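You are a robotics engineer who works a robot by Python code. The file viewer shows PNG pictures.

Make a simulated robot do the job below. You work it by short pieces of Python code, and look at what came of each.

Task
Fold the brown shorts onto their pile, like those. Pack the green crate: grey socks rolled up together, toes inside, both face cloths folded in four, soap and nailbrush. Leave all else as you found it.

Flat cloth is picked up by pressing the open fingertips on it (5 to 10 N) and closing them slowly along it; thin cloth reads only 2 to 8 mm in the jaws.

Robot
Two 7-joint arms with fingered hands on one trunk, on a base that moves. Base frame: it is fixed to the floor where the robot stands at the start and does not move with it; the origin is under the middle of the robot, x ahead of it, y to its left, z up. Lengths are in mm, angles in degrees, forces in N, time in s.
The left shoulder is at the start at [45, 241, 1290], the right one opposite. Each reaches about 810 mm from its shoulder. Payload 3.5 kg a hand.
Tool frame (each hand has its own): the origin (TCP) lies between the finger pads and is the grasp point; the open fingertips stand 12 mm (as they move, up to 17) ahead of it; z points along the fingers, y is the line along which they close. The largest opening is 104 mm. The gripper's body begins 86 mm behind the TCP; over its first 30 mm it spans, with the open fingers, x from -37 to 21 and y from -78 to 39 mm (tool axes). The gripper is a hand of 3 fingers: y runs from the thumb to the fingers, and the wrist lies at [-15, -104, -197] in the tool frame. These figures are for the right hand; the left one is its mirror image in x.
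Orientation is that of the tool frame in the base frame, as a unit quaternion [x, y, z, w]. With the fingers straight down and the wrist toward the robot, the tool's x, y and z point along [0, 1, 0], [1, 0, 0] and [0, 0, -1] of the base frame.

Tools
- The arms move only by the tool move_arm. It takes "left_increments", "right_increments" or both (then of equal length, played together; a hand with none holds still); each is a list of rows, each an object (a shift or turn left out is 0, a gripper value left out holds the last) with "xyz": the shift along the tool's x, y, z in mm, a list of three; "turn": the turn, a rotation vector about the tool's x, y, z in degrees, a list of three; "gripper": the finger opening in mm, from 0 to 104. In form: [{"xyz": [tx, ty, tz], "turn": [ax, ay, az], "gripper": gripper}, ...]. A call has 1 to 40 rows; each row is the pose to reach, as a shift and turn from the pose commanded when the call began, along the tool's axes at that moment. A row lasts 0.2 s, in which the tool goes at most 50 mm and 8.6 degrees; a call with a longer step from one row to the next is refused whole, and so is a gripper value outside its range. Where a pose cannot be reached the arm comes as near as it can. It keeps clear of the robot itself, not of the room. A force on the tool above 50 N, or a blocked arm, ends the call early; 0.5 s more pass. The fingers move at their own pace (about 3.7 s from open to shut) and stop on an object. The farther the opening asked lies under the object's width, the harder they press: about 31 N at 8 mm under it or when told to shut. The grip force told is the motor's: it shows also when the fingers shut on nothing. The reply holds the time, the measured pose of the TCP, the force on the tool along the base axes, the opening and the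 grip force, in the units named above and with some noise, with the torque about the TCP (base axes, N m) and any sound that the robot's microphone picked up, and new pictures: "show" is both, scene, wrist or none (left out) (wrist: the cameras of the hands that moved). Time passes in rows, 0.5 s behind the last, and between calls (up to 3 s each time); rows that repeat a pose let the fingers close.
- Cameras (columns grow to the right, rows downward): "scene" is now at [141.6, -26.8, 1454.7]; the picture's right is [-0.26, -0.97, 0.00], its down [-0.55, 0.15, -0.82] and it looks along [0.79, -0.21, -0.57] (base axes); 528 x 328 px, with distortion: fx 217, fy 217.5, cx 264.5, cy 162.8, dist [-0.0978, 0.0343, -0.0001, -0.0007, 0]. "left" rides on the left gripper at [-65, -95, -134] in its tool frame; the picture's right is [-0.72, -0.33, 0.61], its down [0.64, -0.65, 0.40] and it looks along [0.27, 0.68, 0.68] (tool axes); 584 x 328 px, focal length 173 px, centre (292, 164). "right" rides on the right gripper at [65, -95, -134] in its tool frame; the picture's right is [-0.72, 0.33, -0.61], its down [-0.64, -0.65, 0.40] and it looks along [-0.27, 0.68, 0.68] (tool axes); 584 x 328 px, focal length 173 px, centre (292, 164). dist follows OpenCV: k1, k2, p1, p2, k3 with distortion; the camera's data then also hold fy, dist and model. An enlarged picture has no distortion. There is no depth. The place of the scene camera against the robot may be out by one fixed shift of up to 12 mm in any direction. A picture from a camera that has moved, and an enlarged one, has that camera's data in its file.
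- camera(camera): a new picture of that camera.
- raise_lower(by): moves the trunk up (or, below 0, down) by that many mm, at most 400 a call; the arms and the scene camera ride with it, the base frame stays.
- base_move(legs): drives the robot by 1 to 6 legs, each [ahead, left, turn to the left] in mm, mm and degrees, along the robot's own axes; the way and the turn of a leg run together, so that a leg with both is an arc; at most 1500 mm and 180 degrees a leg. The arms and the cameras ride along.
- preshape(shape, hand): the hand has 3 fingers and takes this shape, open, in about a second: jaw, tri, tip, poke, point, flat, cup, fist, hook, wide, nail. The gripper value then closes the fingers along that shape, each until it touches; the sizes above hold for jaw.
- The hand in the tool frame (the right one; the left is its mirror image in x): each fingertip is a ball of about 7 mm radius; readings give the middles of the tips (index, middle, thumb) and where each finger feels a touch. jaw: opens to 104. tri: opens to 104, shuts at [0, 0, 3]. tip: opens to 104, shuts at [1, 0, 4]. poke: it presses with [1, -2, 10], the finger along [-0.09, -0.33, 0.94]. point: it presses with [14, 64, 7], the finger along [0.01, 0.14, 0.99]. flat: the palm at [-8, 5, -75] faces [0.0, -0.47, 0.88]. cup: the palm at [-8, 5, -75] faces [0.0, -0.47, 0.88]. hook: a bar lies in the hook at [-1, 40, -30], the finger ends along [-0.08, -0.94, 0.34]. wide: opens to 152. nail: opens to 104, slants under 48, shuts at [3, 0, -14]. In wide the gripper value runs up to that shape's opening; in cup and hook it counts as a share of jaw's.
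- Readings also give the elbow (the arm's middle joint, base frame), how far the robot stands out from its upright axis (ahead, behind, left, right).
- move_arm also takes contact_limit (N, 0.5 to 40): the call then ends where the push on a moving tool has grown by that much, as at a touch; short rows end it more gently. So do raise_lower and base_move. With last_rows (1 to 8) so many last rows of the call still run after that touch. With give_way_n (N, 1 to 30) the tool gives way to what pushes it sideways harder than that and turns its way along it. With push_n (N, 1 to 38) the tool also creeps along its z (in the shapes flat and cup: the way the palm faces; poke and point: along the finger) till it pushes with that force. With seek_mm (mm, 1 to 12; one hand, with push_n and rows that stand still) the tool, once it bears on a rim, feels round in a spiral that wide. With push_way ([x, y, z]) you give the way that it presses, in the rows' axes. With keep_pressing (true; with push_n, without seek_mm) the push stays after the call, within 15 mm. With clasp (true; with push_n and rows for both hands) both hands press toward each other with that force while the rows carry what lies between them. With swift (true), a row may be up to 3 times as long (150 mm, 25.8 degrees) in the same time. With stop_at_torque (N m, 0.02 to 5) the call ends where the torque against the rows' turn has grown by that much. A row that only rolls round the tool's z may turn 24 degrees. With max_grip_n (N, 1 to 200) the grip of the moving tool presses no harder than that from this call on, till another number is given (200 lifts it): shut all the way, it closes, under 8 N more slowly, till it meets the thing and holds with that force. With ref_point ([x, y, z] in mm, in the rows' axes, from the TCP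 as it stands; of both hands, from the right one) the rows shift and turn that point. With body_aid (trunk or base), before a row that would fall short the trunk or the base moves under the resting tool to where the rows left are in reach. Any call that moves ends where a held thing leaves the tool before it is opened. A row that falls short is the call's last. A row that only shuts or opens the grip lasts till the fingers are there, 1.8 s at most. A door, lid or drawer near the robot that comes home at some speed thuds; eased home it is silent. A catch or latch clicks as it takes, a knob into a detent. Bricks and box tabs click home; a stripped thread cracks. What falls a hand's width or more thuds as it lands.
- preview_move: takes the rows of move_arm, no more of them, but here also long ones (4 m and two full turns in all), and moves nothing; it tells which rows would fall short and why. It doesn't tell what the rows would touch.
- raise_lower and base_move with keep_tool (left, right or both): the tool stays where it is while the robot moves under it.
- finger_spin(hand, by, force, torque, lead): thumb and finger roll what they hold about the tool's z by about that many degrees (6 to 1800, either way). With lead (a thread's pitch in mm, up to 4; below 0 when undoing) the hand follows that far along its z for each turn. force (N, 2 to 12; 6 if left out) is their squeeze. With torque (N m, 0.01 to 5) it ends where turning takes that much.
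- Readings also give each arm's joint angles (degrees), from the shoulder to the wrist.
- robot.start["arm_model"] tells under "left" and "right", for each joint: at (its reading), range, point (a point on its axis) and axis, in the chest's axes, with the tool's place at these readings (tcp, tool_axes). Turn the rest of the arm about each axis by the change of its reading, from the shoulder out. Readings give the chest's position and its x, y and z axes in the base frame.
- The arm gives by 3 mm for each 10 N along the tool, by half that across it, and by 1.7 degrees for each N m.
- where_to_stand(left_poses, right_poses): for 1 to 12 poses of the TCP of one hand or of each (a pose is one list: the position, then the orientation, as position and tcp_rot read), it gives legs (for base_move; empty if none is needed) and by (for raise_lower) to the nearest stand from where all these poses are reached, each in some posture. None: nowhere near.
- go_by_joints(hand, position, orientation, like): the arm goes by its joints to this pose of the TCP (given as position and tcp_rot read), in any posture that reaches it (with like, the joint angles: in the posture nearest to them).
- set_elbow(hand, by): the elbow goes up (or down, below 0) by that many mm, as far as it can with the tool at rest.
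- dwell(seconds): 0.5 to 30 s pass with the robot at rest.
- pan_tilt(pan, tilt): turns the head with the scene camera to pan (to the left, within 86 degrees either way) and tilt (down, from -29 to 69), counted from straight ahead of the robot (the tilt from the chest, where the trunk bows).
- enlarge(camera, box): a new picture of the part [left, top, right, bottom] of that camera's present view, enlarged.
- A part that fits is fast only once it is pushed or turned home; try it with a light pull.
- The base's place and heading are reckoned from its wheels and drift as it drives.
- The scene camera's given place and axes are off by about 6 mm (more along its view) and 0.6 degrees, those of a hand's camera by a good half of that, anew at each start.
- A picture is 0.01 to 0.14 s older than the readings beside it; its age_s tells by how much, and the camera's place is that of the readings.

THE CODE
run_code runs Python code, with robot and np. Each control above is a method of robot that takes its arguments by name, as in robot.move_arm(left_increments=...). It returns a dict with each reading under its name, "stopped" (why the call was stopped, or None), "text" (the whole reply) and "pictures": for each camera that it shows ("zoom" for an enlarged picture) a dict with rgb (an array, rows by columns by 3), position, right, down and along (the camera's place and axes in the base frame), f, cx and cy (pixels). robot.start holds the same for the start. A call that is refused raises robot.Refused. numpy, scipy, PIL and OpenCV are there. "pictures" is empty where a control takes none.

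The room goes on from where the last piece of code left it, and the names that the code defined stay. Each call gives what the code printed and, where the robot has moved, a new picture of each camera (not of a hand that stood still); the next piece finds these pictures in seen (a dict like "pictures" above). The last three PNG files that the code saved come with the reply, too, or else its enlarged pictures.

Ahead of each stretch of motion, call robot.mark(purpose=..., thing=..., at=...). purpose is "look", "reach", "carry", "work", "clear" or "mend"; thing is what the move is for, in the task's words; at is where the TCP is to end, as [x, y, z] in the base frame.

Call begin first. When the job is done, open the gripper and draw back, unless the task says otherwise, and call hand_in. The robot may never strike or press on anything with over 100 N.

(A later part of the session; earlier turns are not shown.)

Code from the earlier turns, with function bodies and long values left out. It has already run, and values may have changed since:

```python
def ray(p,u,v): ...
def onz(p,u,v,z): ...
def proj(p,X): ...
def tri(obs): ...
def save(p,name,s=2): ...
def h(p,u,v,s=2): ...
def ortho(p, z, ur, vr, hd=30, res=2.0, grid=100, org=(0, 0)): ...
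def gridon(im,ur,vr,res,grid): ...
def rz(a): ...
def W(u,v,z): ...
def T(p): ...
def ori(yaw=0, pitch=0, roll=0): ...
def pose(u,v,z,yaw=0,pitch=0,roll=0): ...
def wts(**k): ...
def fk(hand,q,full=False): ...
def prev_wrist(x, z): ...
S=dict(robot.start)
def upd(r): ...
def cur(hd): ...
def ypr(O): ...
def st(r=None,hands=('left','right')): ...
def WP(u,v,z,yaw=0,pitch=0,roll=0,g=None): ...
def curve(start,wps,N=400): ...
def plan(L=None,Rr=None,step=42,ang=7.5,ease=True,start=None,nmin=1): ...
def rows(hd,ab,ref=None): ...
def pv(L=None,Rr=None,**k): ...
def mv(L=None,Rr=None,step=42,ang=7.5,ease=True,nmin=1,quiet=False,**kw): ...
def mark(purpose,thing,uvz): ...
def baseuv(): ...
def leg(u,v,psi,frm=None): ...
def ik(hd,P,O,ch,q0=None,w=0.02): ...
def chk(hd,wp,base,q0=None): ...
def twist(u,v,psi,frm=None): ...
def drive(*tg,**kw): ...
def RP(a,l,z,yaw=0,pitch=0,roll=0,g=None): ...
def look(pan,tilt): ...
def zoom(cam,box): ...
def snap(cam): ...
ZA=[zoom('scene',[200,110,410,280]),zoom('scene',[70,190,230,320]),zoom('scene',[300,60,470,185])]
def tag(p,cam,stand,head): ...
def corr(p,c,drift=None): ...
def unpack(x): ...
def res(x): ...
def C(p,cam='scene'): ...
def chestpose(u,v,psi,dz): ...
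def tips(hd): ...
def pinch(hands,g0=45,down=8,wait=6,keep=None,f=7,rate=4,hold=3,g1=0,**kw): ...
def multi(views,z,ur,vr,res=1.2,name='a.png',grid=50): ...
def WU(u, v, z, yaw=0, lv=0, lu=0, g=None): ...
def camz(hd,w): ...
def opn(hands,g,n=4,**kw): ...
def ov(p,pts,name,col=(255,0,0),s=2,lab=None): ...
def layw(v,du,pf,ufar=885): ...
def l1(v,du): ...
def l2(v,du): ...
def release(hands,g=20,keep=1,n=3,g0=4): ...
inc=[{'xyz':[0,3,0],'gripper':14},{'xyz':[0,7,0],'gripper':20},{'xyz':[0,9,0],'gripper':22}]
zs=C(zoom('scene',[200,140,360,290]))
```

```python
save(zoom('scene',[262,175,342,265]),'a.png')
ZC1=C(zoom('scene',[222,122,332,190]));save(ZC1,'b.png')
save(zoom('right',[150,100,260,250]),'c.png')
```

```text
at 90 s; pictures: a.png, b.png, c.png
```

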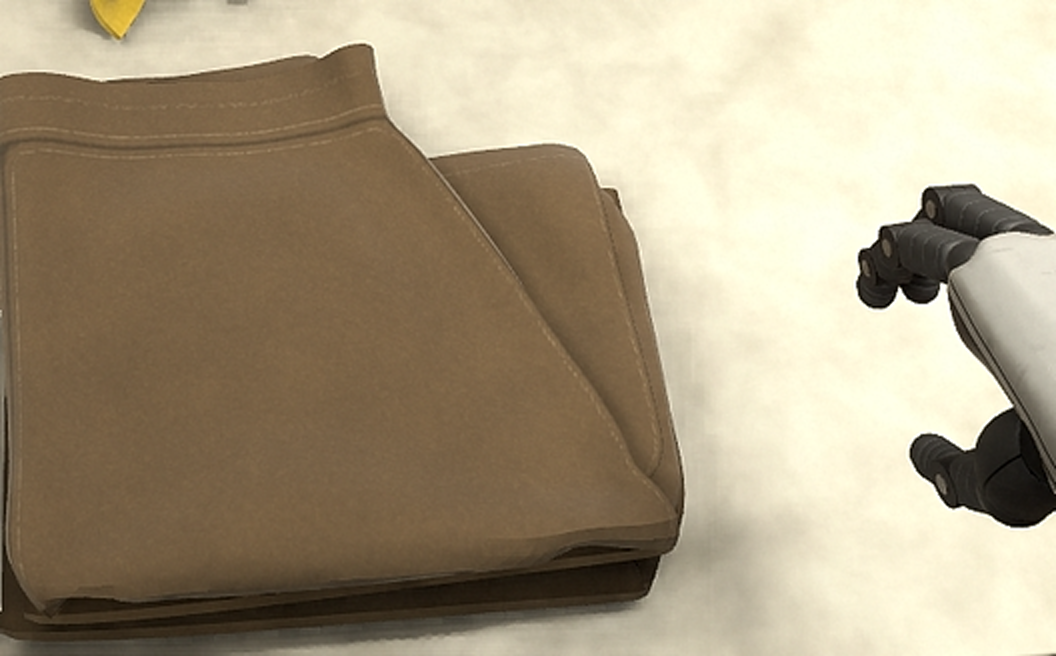

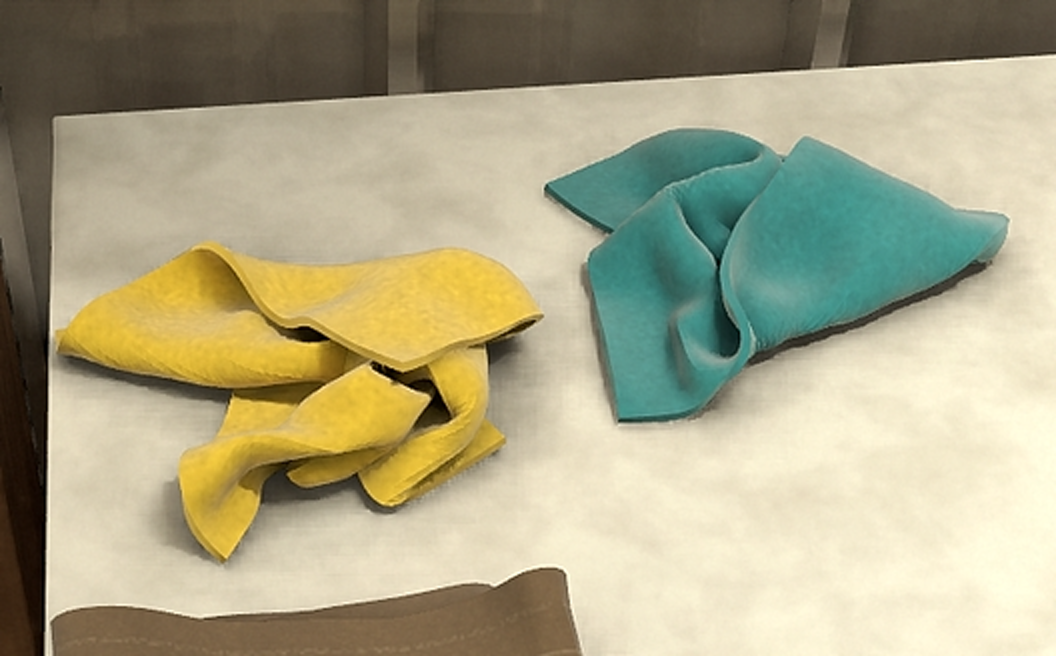

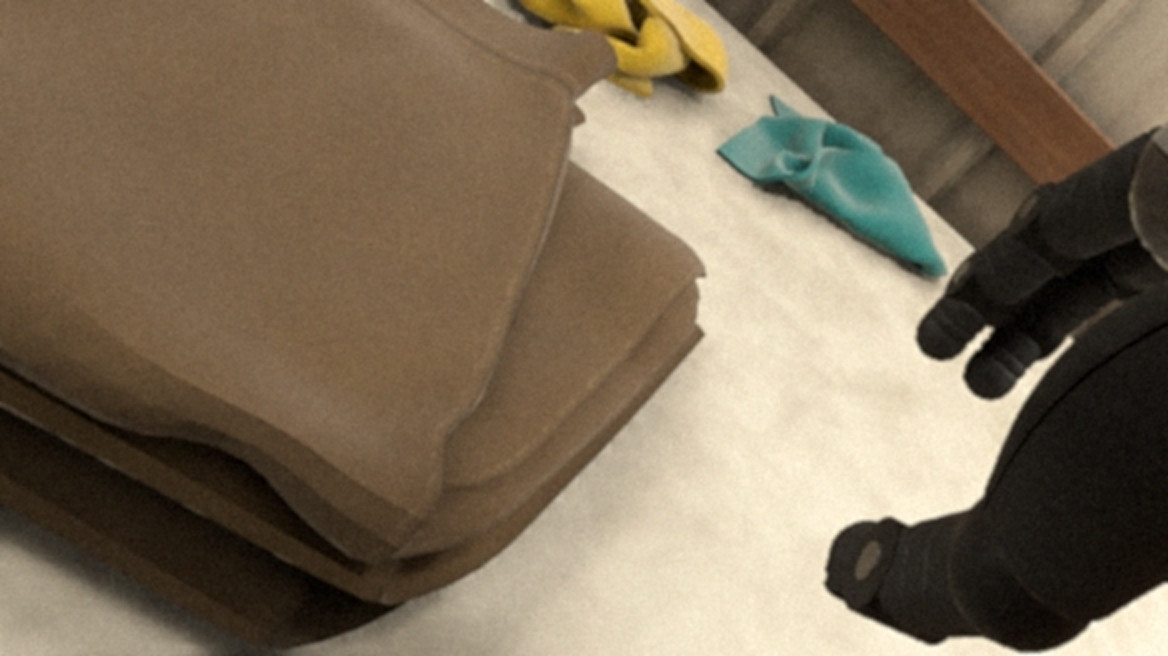

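```python
print('wood leg foot',T(onz(*h(C(ZA[0]),740,575),0)),'white leg',T(onz(*h(C(ZA[0]),830,440),0)))
def chain(hd,wps,base,q0=None,verbose=False):
    q=q0;out=[]
    for w_ in wps:
        best=None
        for qq in ([q] if q is not None else [])+([[50,35,-35,90,30,-60,30.],[60,30,-80,90,90,-40,-40.],[30,20,-30,90,60,-50,-30]] if q is None else []):
            s_=ik(hd,w_[0],w_[1],chestpose(*base),qq)
            if best is None or s_[1]<best[1]-1: best=s_
        q=best[0];out.append((round(best[1]),int(best[2][3][2])))
        if verbose: print(q.round(),best[2][3].round())
    return out
for base in[(310,-400,-30,-120),(300,-400,0,-120),(300,-400,-15,-100)]:
    print(base)
    print(' toe2',chain('left',[WP(680,-855,815,-55),WP(720,-880,1000,-55,25),WP(750,-900,1270,-55,50)],base))
    for (u,v,yw) in[(730,-140,-105),(680,-330,-105),(680,-330,-50),(800,-480,-50),(800,-120,-120),(690,-330,-120),(700,-360,-65),(780,-520,-65)]:
        print(' ',u,v,yw,chain('left',[WP(u,v,825,yw,p) for p in(45,20,0,-20,-40,-55,-70)],base))
```

```text
wood leg foot [ 508.  -736.8    0. ] white leg [  625.5 -1066.5     0. ]
(310, -400, -30, -120)
 toe2 [(9, 1062), (0, 1118), (0, 1228)]
  730 -140 -105 [(0, 1129), (0, 1221), (0, 1277), (0, 1319), (0, 1321), (0, 1292), (0, 1243)]
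  680 -330 -105 [(0, 896), (0, 904), (0, 904), (0, 901), (0, 964), (0, 1014), (0, 1046)]
  680 -330 -50 [(0, 1086), (22, 1132), (42, 1135), (17, 1049), (0, 1013), (0, 995), (0, 1018)]
  800 -480 -50 [(0, 900), (0, 900), (0, 905), (0, 923), (0, 967), (0, 1013), (0, 1050)]
  800 -120 -120 [(14, 1062), (0, 1141), (0, 1194), (0, 1220), (0, 1198), (0, 1204), (0, 1210)]
  690 -330 -120 [(0, 901), (0, 912), (0, 917), (0, 914), (0, 963), (0, 1015), (0, 1052)]
  700 -360 -65 [(0, 1033), (1, 1058), (14, 1017), (0, 967), (0, 963), (0, 1003), (0, 1031)]
  780 -520 -65 [(0, 924), (0, 939), (0, 946), (0, 962), (0, 985), (0, 1016), (0, 1055)]
(300, -400, 0, -120)
 toe2 [(144, 996), (126, 1095), (127, 1276)]
  730 -140 -105 [(0, 961), (0, 964), (0, 971), (0, 974), (0, 971), (0, 991), (0, 1032)]
  680 -330 -105 [(0, 888), (0, 896), (0, 905), (0, 918), (0, 964), (0, 1010), (0, 1047)]
  680 -330 -50 [(0, 945), (0, 946), (0, 941), (0, 949), (0, 965), (0, 1009), (0, 1043)]
  800 -480 -50 [(0, 896), (0, 928), (0, 964), (0, 1010), (11, 1096), (50, 1096), (89, 1094)]
  800 -120 -120 [(46, 1048), (0, 1079), (0, 1134), (0, 1167), (0, 1186), (0, 1188), (0, 1178)]
  690 -330 -120 [(0, 910), (0, 910), (0, 916), (0, 924), (0, 962), (0, 1003), (0, 1041)]
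  700 -360 -65 [(0, 883), (0, 876), (0, 884), (0, 906), (0, 967), (0, 1015), (0, 1049)]
  780 -520 -65 [(0, 946), (0, 1007), (0, 1047), (0, 1074), (25, 1093), (64, 1091), (102, 1089)]
(300, -400, -15, -100)
 toe2 [(80, 1047), (48, 1132), (44, 1275)]
  730 -140 -105 [(0, 1070), (0, 1129), (0, 1148), (0, 1139), (0, 1110), (0, 1084), (0, 1059)]
  680 -330 -105 [(0, 902), (0, 908), (0, 911), (0, 915), (0, 965), (0, 1014), (0, 1052)]
  680 -330 -50 [(0, 988), (0, 984), (0, 956), (0, 940), (0, 965), (0, 1006), (0, 1036)]
  800 -480 -50 [(0, 907), (0, 923), (0, 944), (0, 977), (0, 1025), (8, 1104), (46, 1101)]
  800 -120 -120 [(31, 1061), (0, 1107), (0, 1140), (0, 1152), (0, 1148), (0, 1137), (0, 1120)]
  690 -330 -120 [(0, 914), (0, 918), (0, 922), (0, 925), (0, 963), (0, 1010), (0, 1051)]
  700 -360 -65 [(0, 1011), (0, 1029), (0, 1011), (0, 1001), (0, 1003), (0, 1013), (0, 1046)]
  780 -520 -65 [(0, 943), (0, 977), (0, 1004), (0, 1033), (0, 1066), (15, 1103), (53, 1099)]
at 90 s; pictures: none, as the robot has not moved
```

```python
mark('reach','grey socks',(670,-675,830))
r=mv(L=[RP(430,130,1080,-20,0,g=45)],Rr=[RP(420,-400,1160,0,10,g=45)],quiet=True)
r=drive((270,-150,-10),(303,-405,-33))
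r=upd(robot.raise_lower(by=-155));st(r)
p=C(look(-5,48));zs=C(zoom('scene',[170,60,430,260]));save(zs,'b.png')
multi([zs],803,(540,1060),(-1150,-520),res=.7)
```

```text
L uvz [ 736.4 -532.9 1080. ] ypr [-53.  -0.  -0.] F [-0.7  0.  -0.5] gap 43.4 grip 0.1 q [54, 41, -54, 128, 42, -88, 48] elb [ 731. -183. 1181.]
R uvz [ 442.1 -973.9 1160.8] ypr [-33.  10.  -0.] F [-1.   0.5  0.2] gap 43.4 grip 0.1 q [46, 99, -44, 129, 63, -48, 46] elb [  41. -884. 1358.]
base uv [ 304.6 -411.6] psi -32.6 chest [ 320.5 -419.8 1322.7] t 96.9
L uvz [ 736.5 -534.   925.6] ypr [-53.  -0.  -0.] F [-0.1 -0.3  0.4] gap 43.4 grip 0.0 q [47, 36, -42, 136, 36, -99, 44] elb [ 733. -208.  977.]
R uvz [ 441.8 -974.7 1006.6] ypr [-33.  10.  -0.] F [-0.3  0.3 -0.3] gap 43.4 grip 0.1 q [42, 114, -41, 136, 61, -35, 55] elb [  53. -872. 1264.]
base uv [ 304.6 -411.9] psi -32.6 chest [ 352.7 -441.5 1167.6] t 99.4
at 100 s; pictures: scene, right, left, b.png, a.png
```

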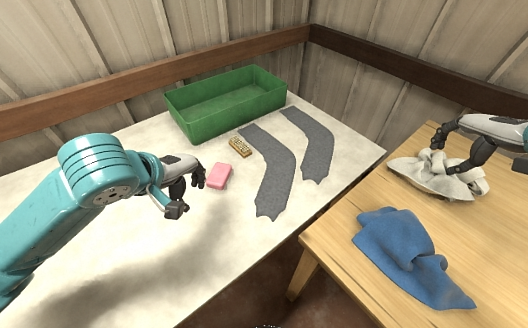

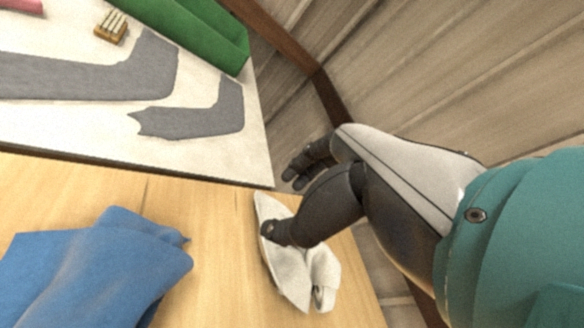

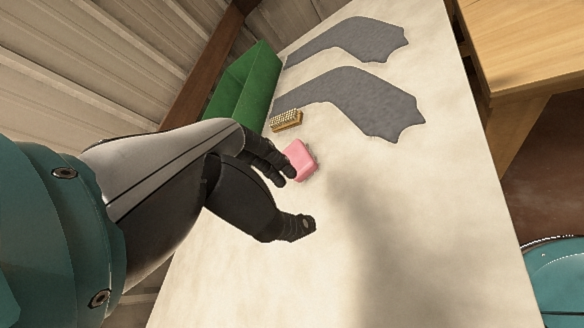

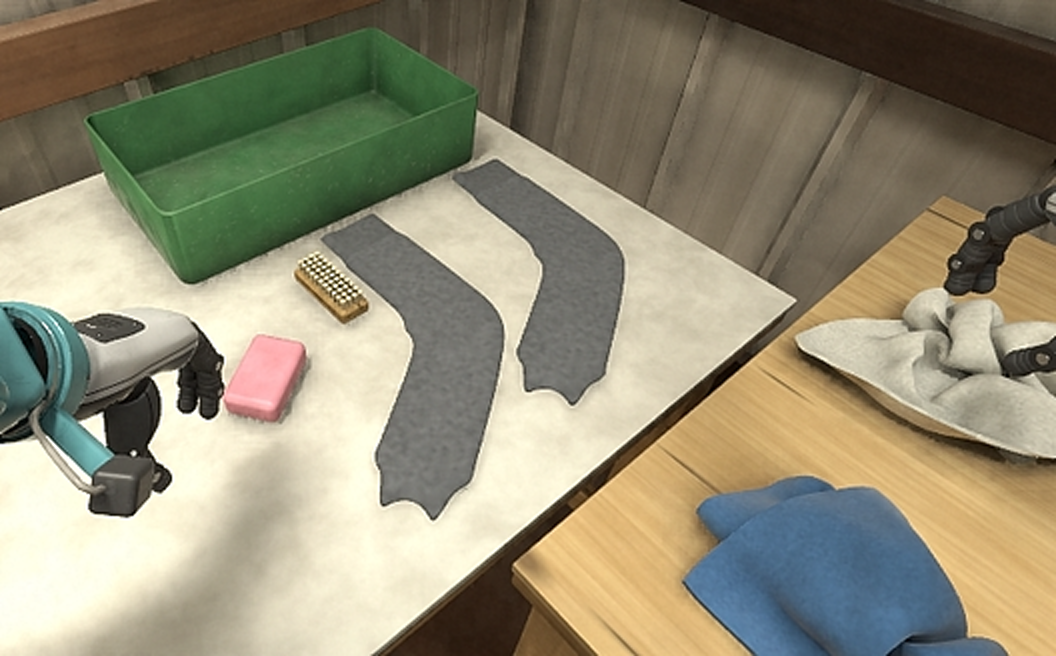

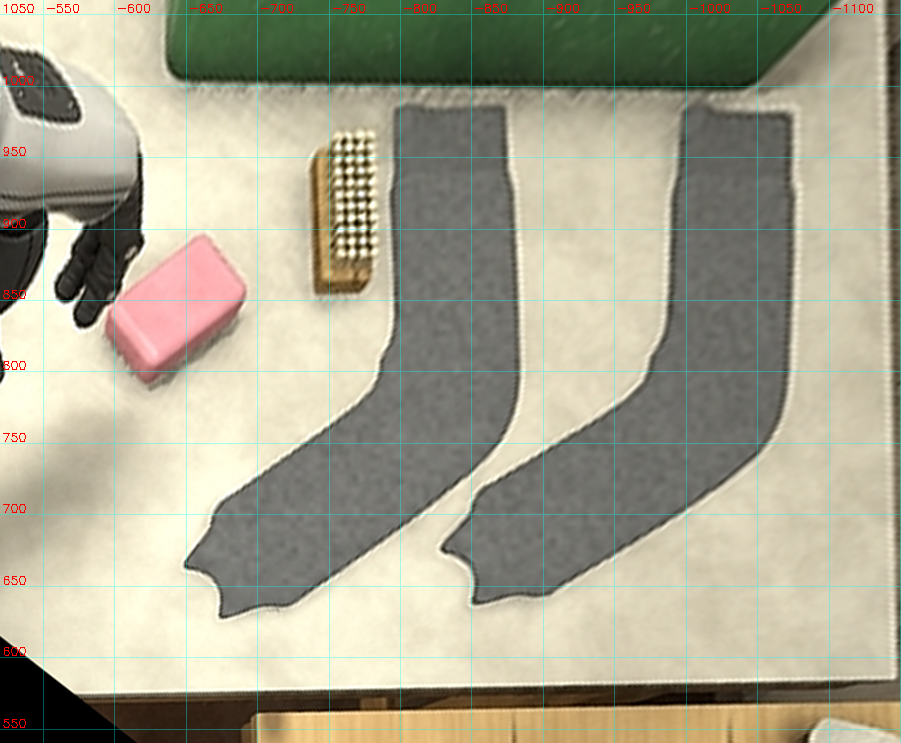

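```python
mark('reach','grey sock',(678,-706,812))
r=mv(L=[WP(685,-680,870,-55,g=40),WP(678,-706,826,-55,g=40)],quiet=True)
r=pinch(('left',),40,down=8,wait=5,f=7,keep={'left':.6})
save(zoom('left',[230,100,430,280]),'a.png')
```

```text
L uvz [ 683.1 -715.4  811.8] ypr [-55.   0.  -0.] F [-1.3  0.   8.5] gap 2.1 grip 31.1 q [50, 7, -63, 98, 14, -82, 46] elb [ 678. -352.  942.]
base uv [ 304.6 -412. ] psi -32.6 chest [ 352.3 -441.2 1167.6] t 106.3
  > left joints allow a turn about the tool's z of: [120.0, -70.0]
at 106 s; pictures: scene, left, a.png
```

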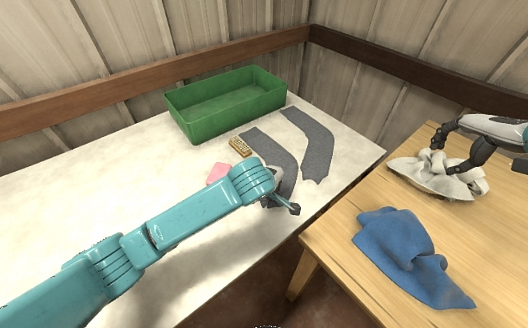

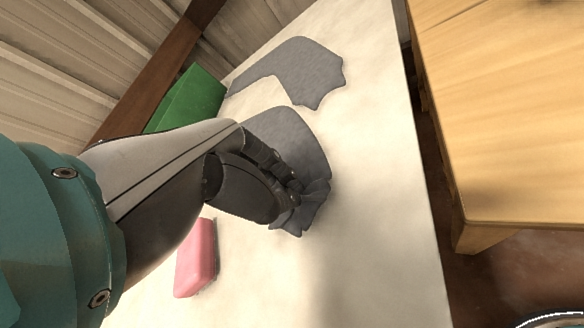

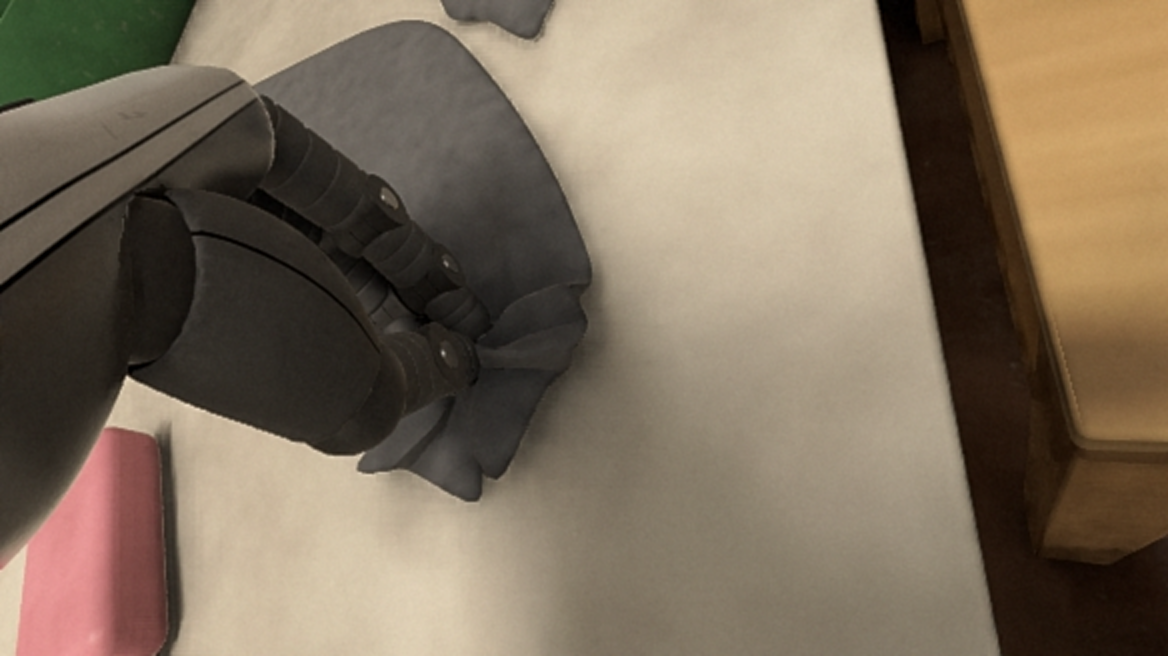

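```python
mark('carry','grey sock',(770,-830,1215))
Lw=[WP(705,-760,900,-55,5),WP(750,-820,1020,-55,15),WP(765,-835,1215,-55,35)]
pv(L=Lw,step=35)
r=mv(L=Lw,step=35)
save(zoom('scene',[170,0,430,220]),'a.png')
```

```text
14 rows: every row is in reach
STOPPED: stopped in row 13 (left hand): the held thing left the tool; the commanded pose is now the measured one
L uvz [ 763.7 -835.2 1164. ] ypr [-55.  30.   0.] F [0.1 0.9 0.8] gap 0.0 grip 22.6 q [93, -1, -59, 85, 26, -77, 49] elb [ 738. -436. 1147.]
base uv [ 304.6 -412. ] psi -32.6 chest [ 352.8 -441.7 1168.1] t 109.2
  > left joints allow a turn about the tool's z of: [90.0, -70.0]
  > stopped in row 13 (left hand): the held thing left the tool; the commanded pose is now the measured one
at 109 s; pictures: scene, left, a.png
```

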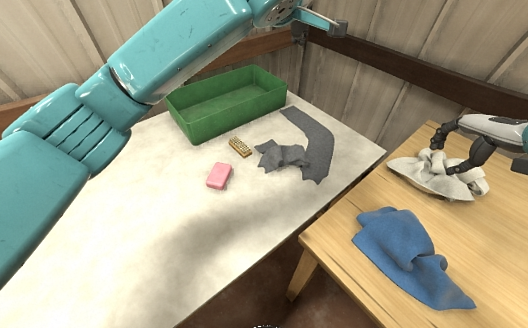

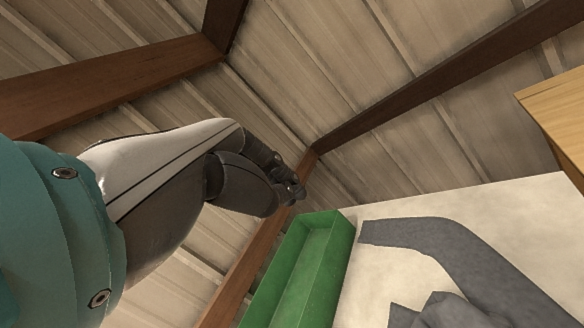

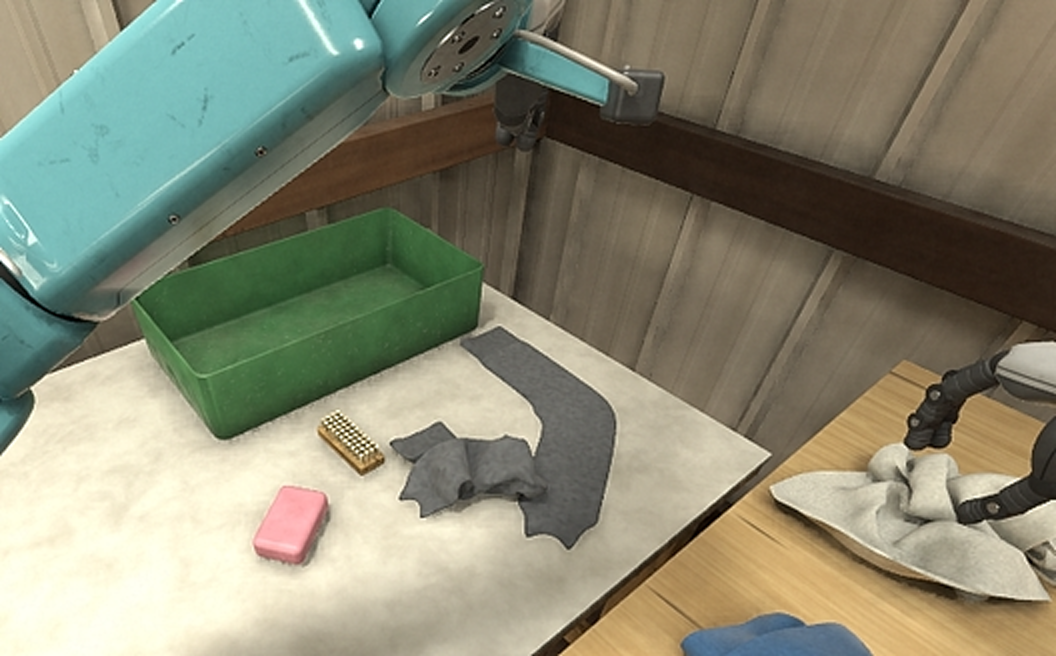

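```python
zs=C(zoom('scene',[240,125,325,195]));save(zs,'b.png')
zr=C(zoom('right',[0,10,200,150]),'right');save(zr,'c.png')
multi([zs,zr],812,(640,940),(-980,-700),res=.5)
```

```text
at 109 s; pictures: b.png, c.png, a.png
```

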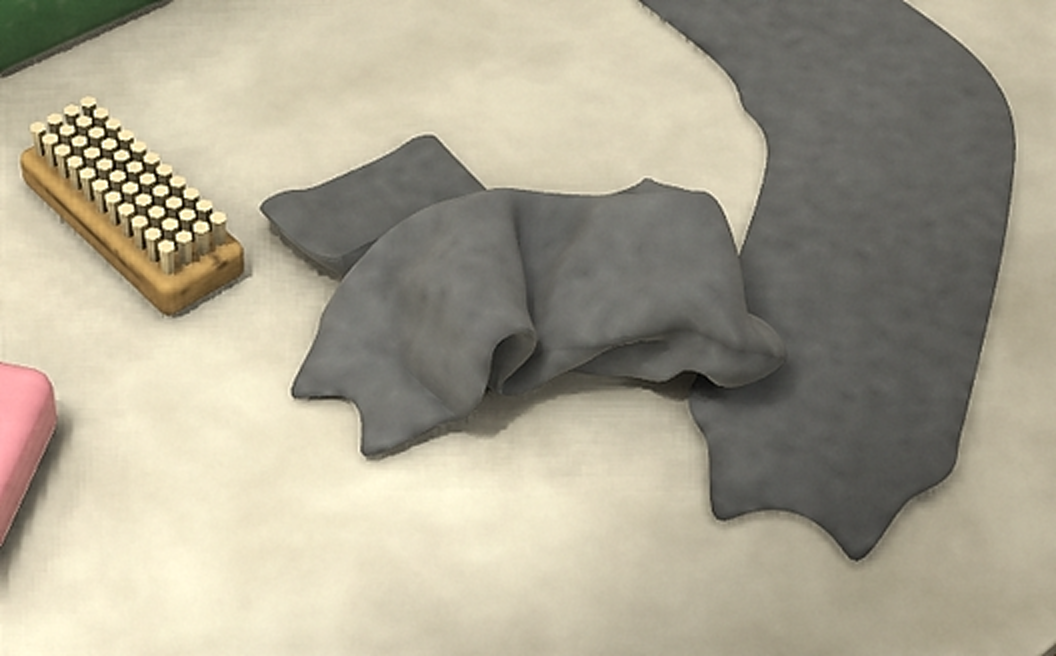

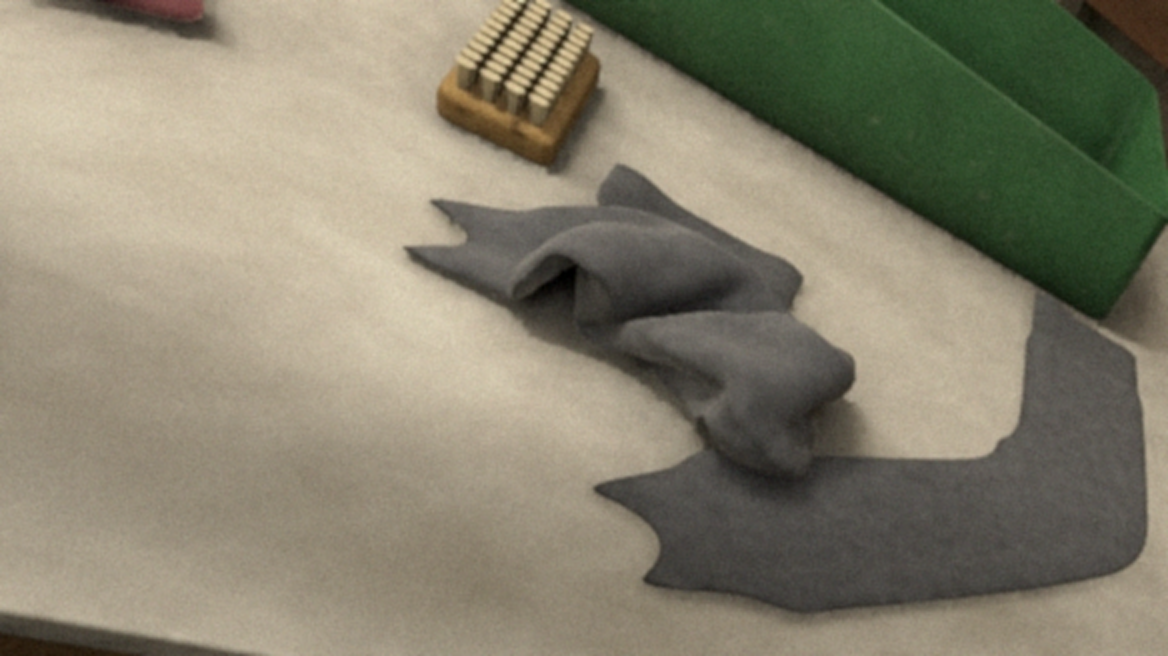

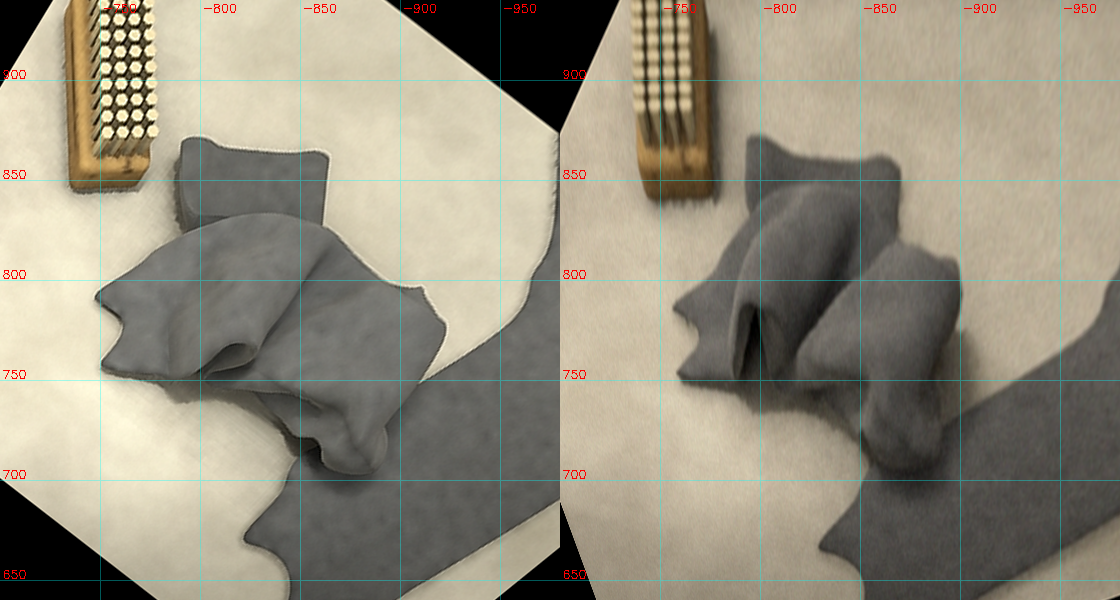

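```python
mark('mend','grey sock',(778,-800,818))
Lw=[WP(770,-800,950,-80,15,g=46),WP(776,-798,865,-95,10,g=46),WP(778,-801,818,-95,8,g=46)]
pv(L=Lw)
r=mv(L=Lw,quiet=True)
r=upd(robot.move_arm(left_increments=[{'gripper':0},{'gripper':0},{'gripper':0}],max_grip_n=16));st(r,('left',));print(S['left_fingertips'])
save(zoom('left',[230,100,430,280]),'a.png');save(zoom('right',[0,10,200,150]),'b.png')
```

```text
10 rows: every row is in reach
L uvz [ 777.8 -801.5  818.3] ypr [-95.   8.   0.] F [-0.9  0.1  1. ] gap 0.0 grip 16.2 q [70, 2, -67, 51, 73, -45, -26] elb [ 718. -408. 1029.]
base uv [ 304.7 -411.9] psi -32.6 chest [ 352.4 -441.3 1168.8] t 115.4
  > left joints allow a turn about the tool's z of: [20.0, -100.0]
[[-8.0, 5.2, 5.0], [12.4, 0.9, 5.1], [-0.9, -8.7, 3.9]]
at 116 s; pictures: scene, left, a.png, b.png
```

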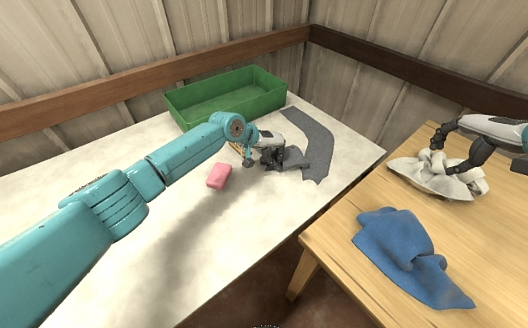

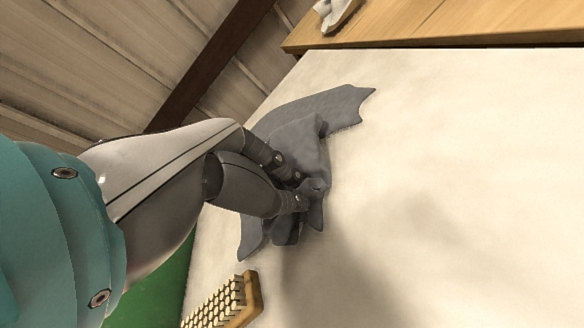

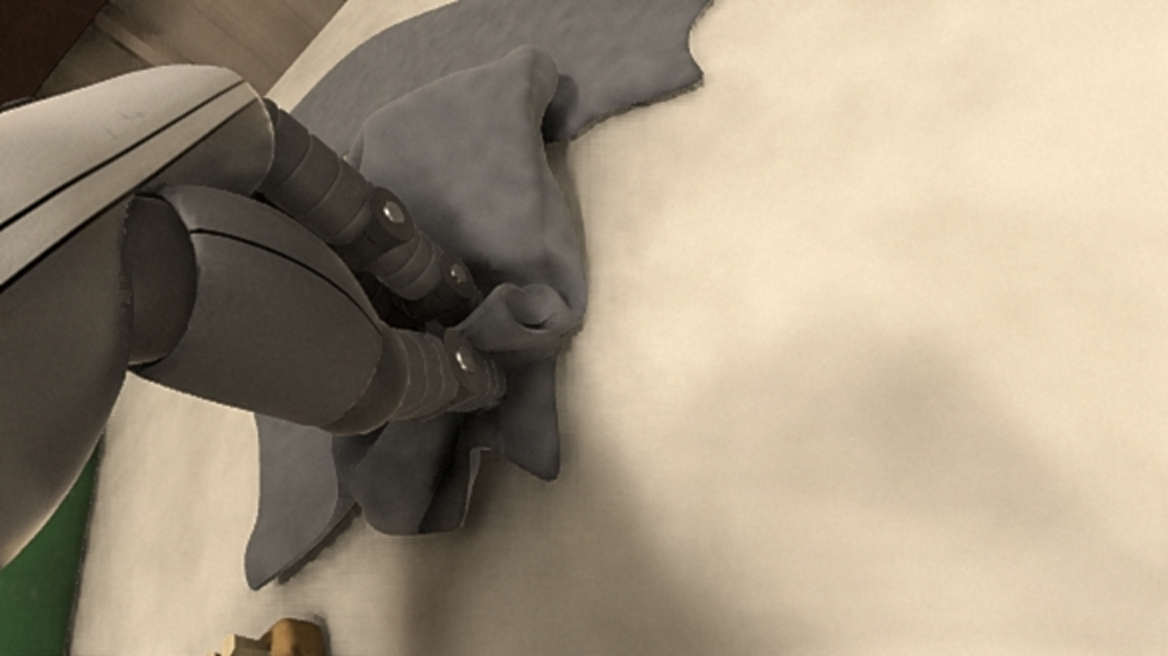

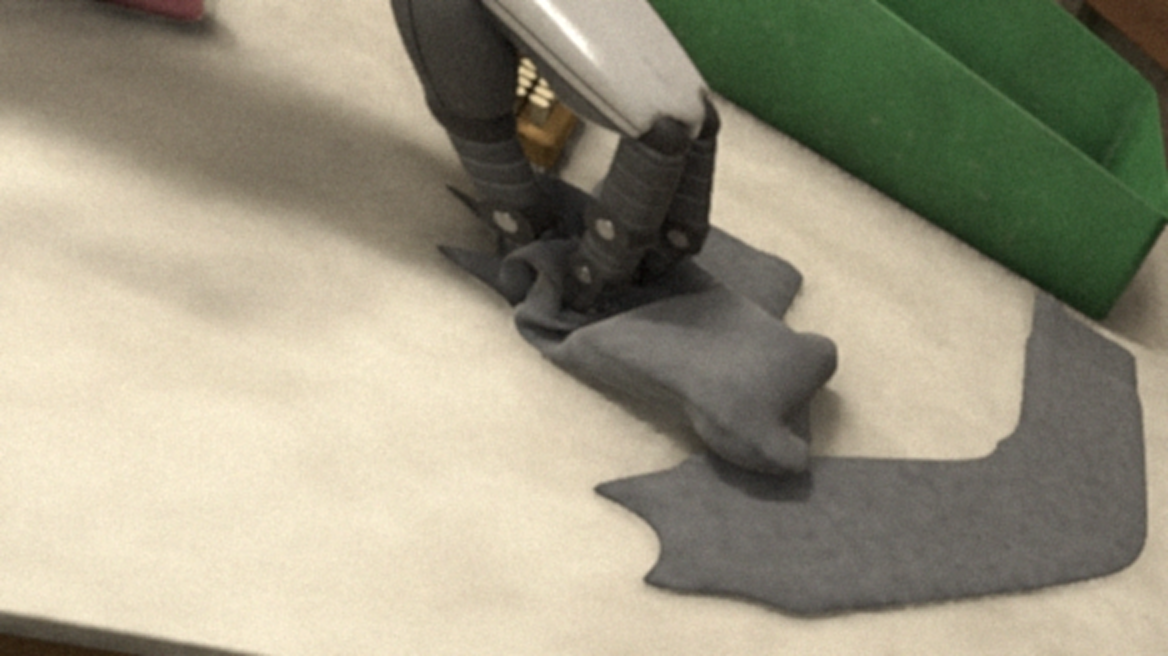

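```python
mark('carry','grey sock',(660,-790,1000))
Lw=[WP(745,-815,910,-75,5),WP(665,-795,1000,-55,5)]
pv(L=Lw,step=30)
r=mv(L=Lw,step=30);print(S['left_fingertips'])
save(zoom('left',[200,60,500,300]),'a.png');save(snap('right'),'b.png')
```

```text
9 rows: every row is in reach
L uvz [ 665.3 -794.9  999.9] ypr [-55.   5.  -0.] F [ 0.1 -0.2  0. ] gap 0.0 grip 16.2 q [88, -2, -74, 90, 40, -87, 62] elb [ 727. -443. 1114.]
base uv [ 304.7 -411.9] psi -32.6 chest [ 352.7 -441.5 1167.8] t 117.9
  > left joints allow a turn about the tool's z of: [110.0, -60.0]
[[-8.5, 6.3, 4.8], [11.0, -0.2, 4.8], [-1.4, -8.1, 4.2]]
at 118 s; pictures: scene, left, a.png, b.png
```

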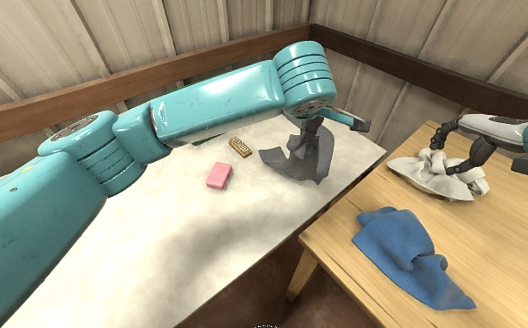

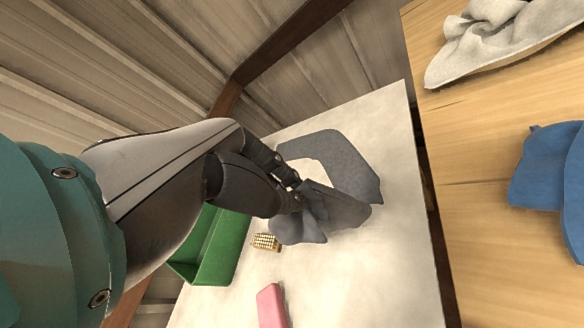

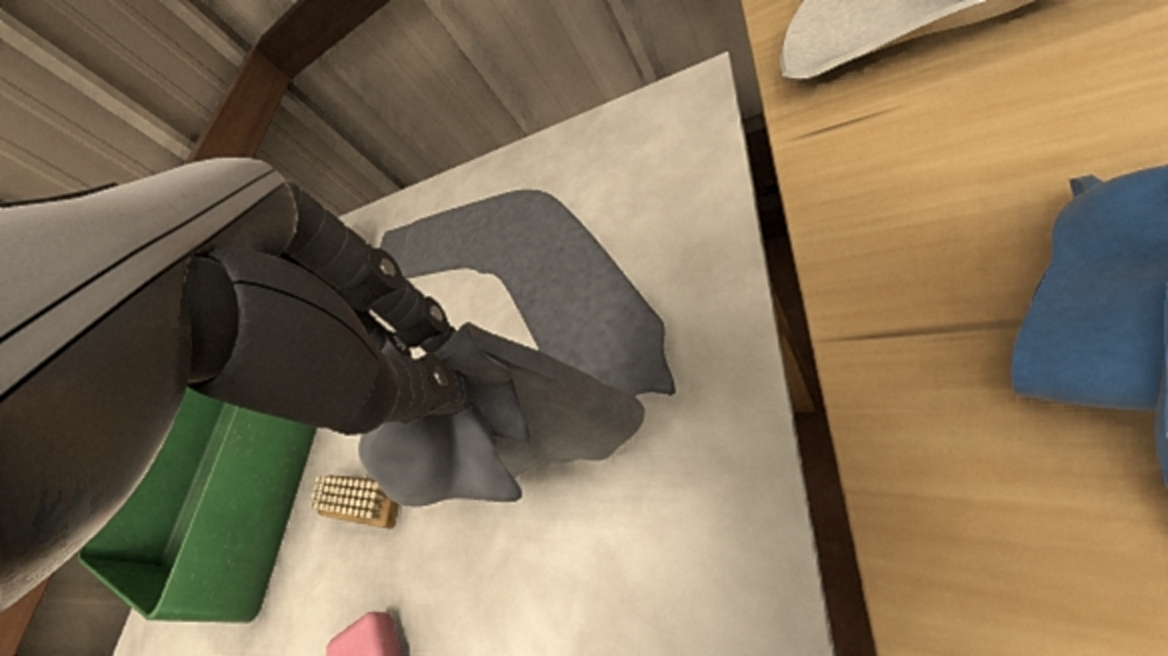

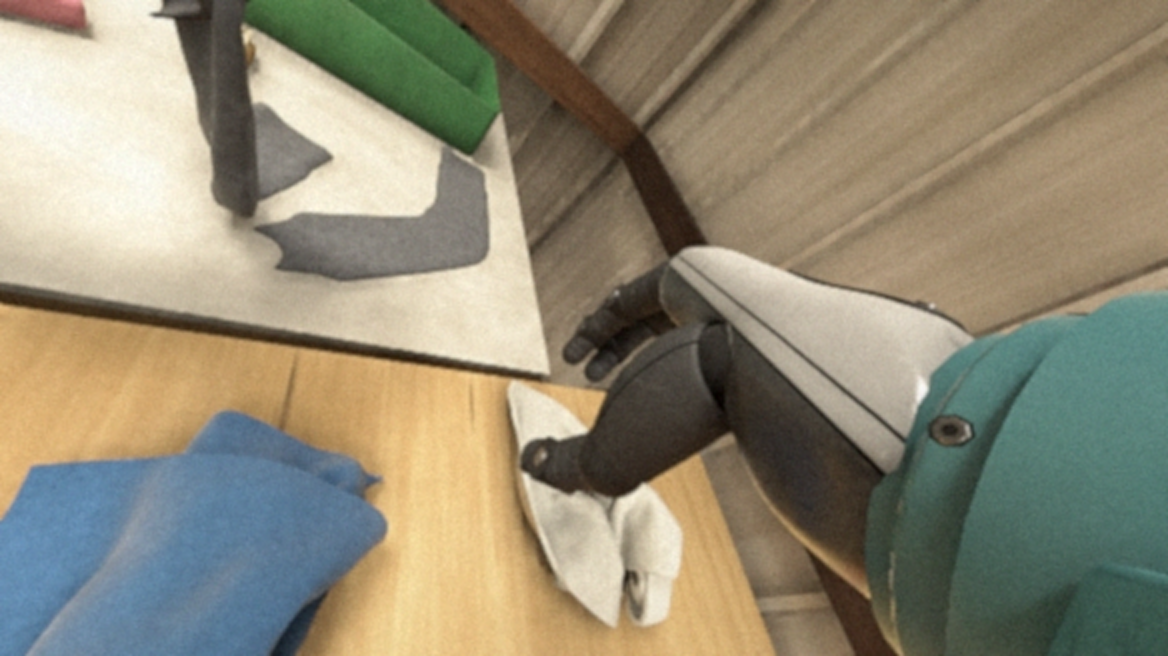

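```python
mark('carry','grey sock',(765,-150,825))
Lw=[WP(612,-710,965,-62,0),WP(615,-570,915,-85,0),WP(665,-410,885,-102,0),WP(735,-250,860,-112,0)]
pv(L=Lw,step=35)
r=mv(L=Lw,step=35)
p=C(look(35,52));save(p,'b.png')
multi([p,C(snap('left'),'left')],803,(540,1000),(-750,-50),res=1.)
```

```text
19 rows: left hand would fall short: row 10, 11, 12, 13, 14, 15, 16, 17, 18, 19 (row 10: joint 4 at its end (1 is at the shoulder); short by 33.0 mm and 3.0 degrees; another posture of the arm reaches the last pose; with body_aid the robot looks for a place from which the rows are in reach)
L uvz [ 618.4 -540.7  909.4] ypr [-88.  -0.  -0.] F [-0.2  0.  -0.1] gap 0.0 grip 16.5 q [74, 44, -80, 144, 49, -72, 43] elb [ 784. -206. 1070.]
base uv [ 304.6 -412. ] psi -32.6 chest [ 352.9 -441.9 1167.2] t 120.8
  > left hand out of reach, approached as far as the arm can: row 10 (row 10: joint 4 at its end (1 is at the shoulder); short by 33.0 mm and 3.0 degrees)
  > left joints allow a turn about the tool's z of: [230.0, 0.0]
at 122 s; pictures: scene, left, b.png, a.png
```

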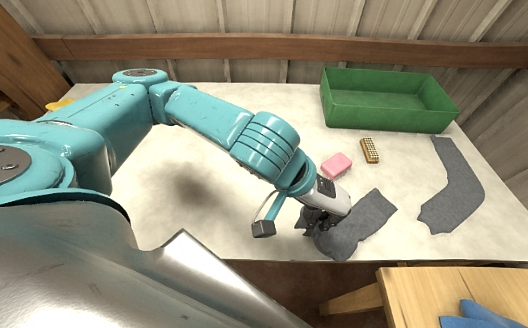

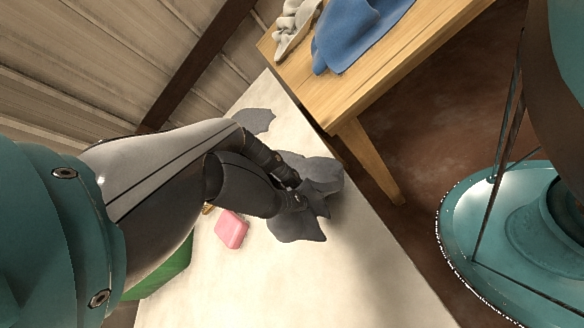

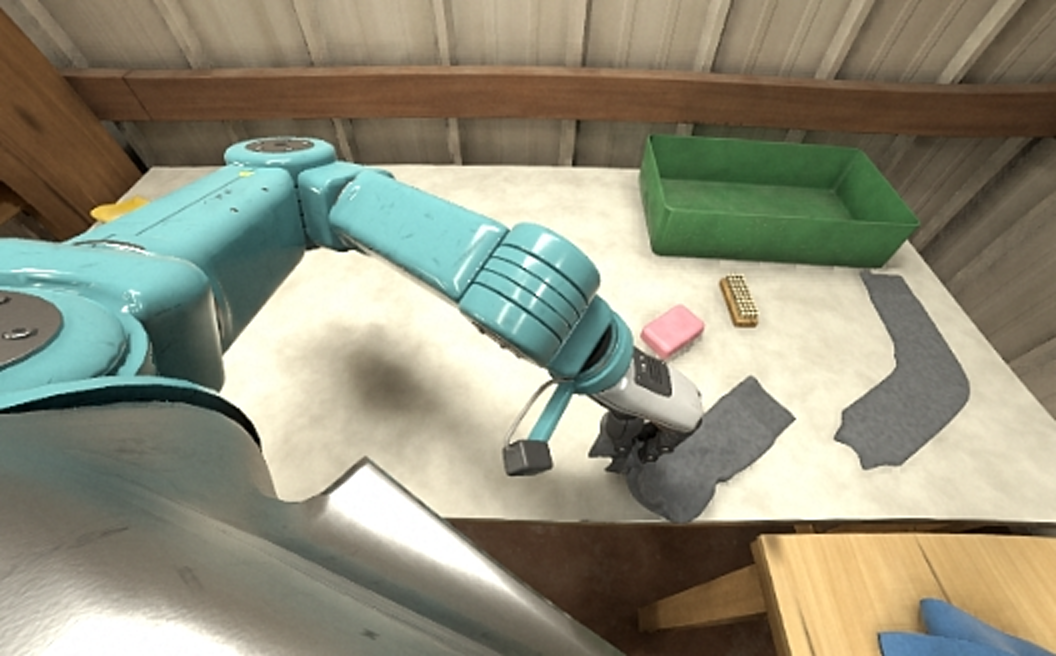

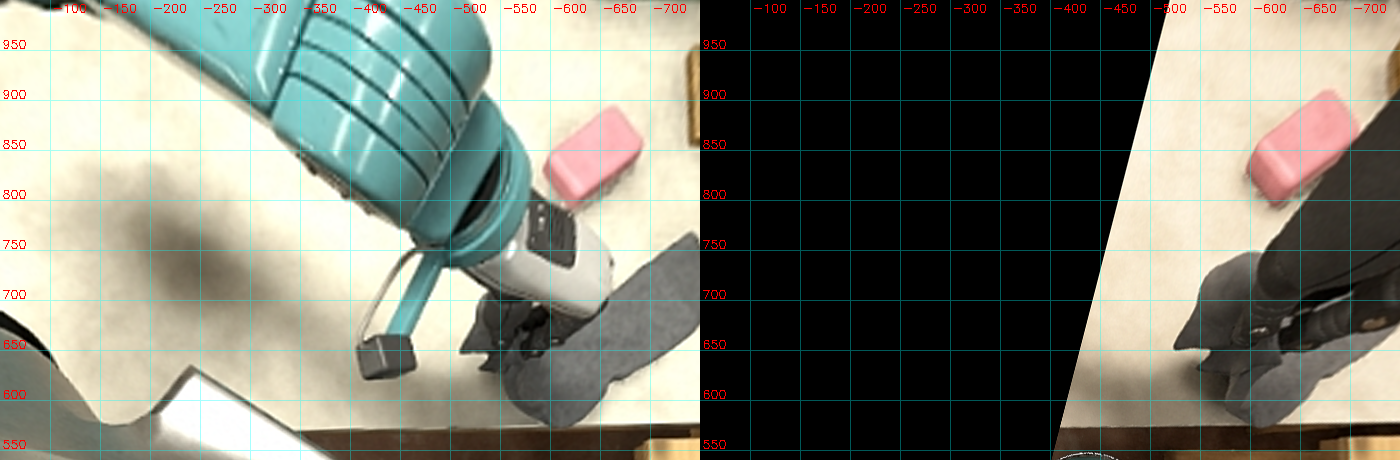

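```python
_mv=mv
def mv(L=None,Rr=None,step=42,ang=7.5,ease=True,nmin=1,quiet=False,check=True,**kw):
    if check:
        pl=plan(L,Rr,step,ang,ease,nmin=nmin)
        t=robot.preview_move(**{h_+'_increments':rows(h_,a[:40]) for h_,a in pl.items()})['text']
        if 'fall short' in t:
            raise RuntimeError('NOT RUN: '+'\n'.join(l for l in t.split('\n') if 'fingertips at' not in l))
    return _mv(L,Rr,step,ang,ease,nmin,quiet,**kw)
Lw=[WP(715,-480,880,-98,0),WP(775,-360,860,-108,0),WP(790,-240,845,-114,0),WP(790,-170,828,-117,0)]
r=mv(L=Lw,step=30)
p=C(snap('scene'));save(p,'b.png')
multi([p,C(snap('left'),'left')],803,(540,1000),(-650,-50),res=1.)
```

```text
L uvz [ 790.1 -169.2  829.2] ypr [-117.   -0.    0.] F [-0.7  0.  -0.2] gap 0.0 grip 15.8 q [67, 101, -92, 101, 133, -60, -108] elb [ 640.   18. 1181.]
base uv [ 304.7 -411.9] psi -32.6 chest [ 352.5 -441.4 1168.2] t 126.0
  > left joints allow a turn about the tool's z of: [120.0, -110.0]
at 126 s; pictures: scene, left, b.png, a.png
```

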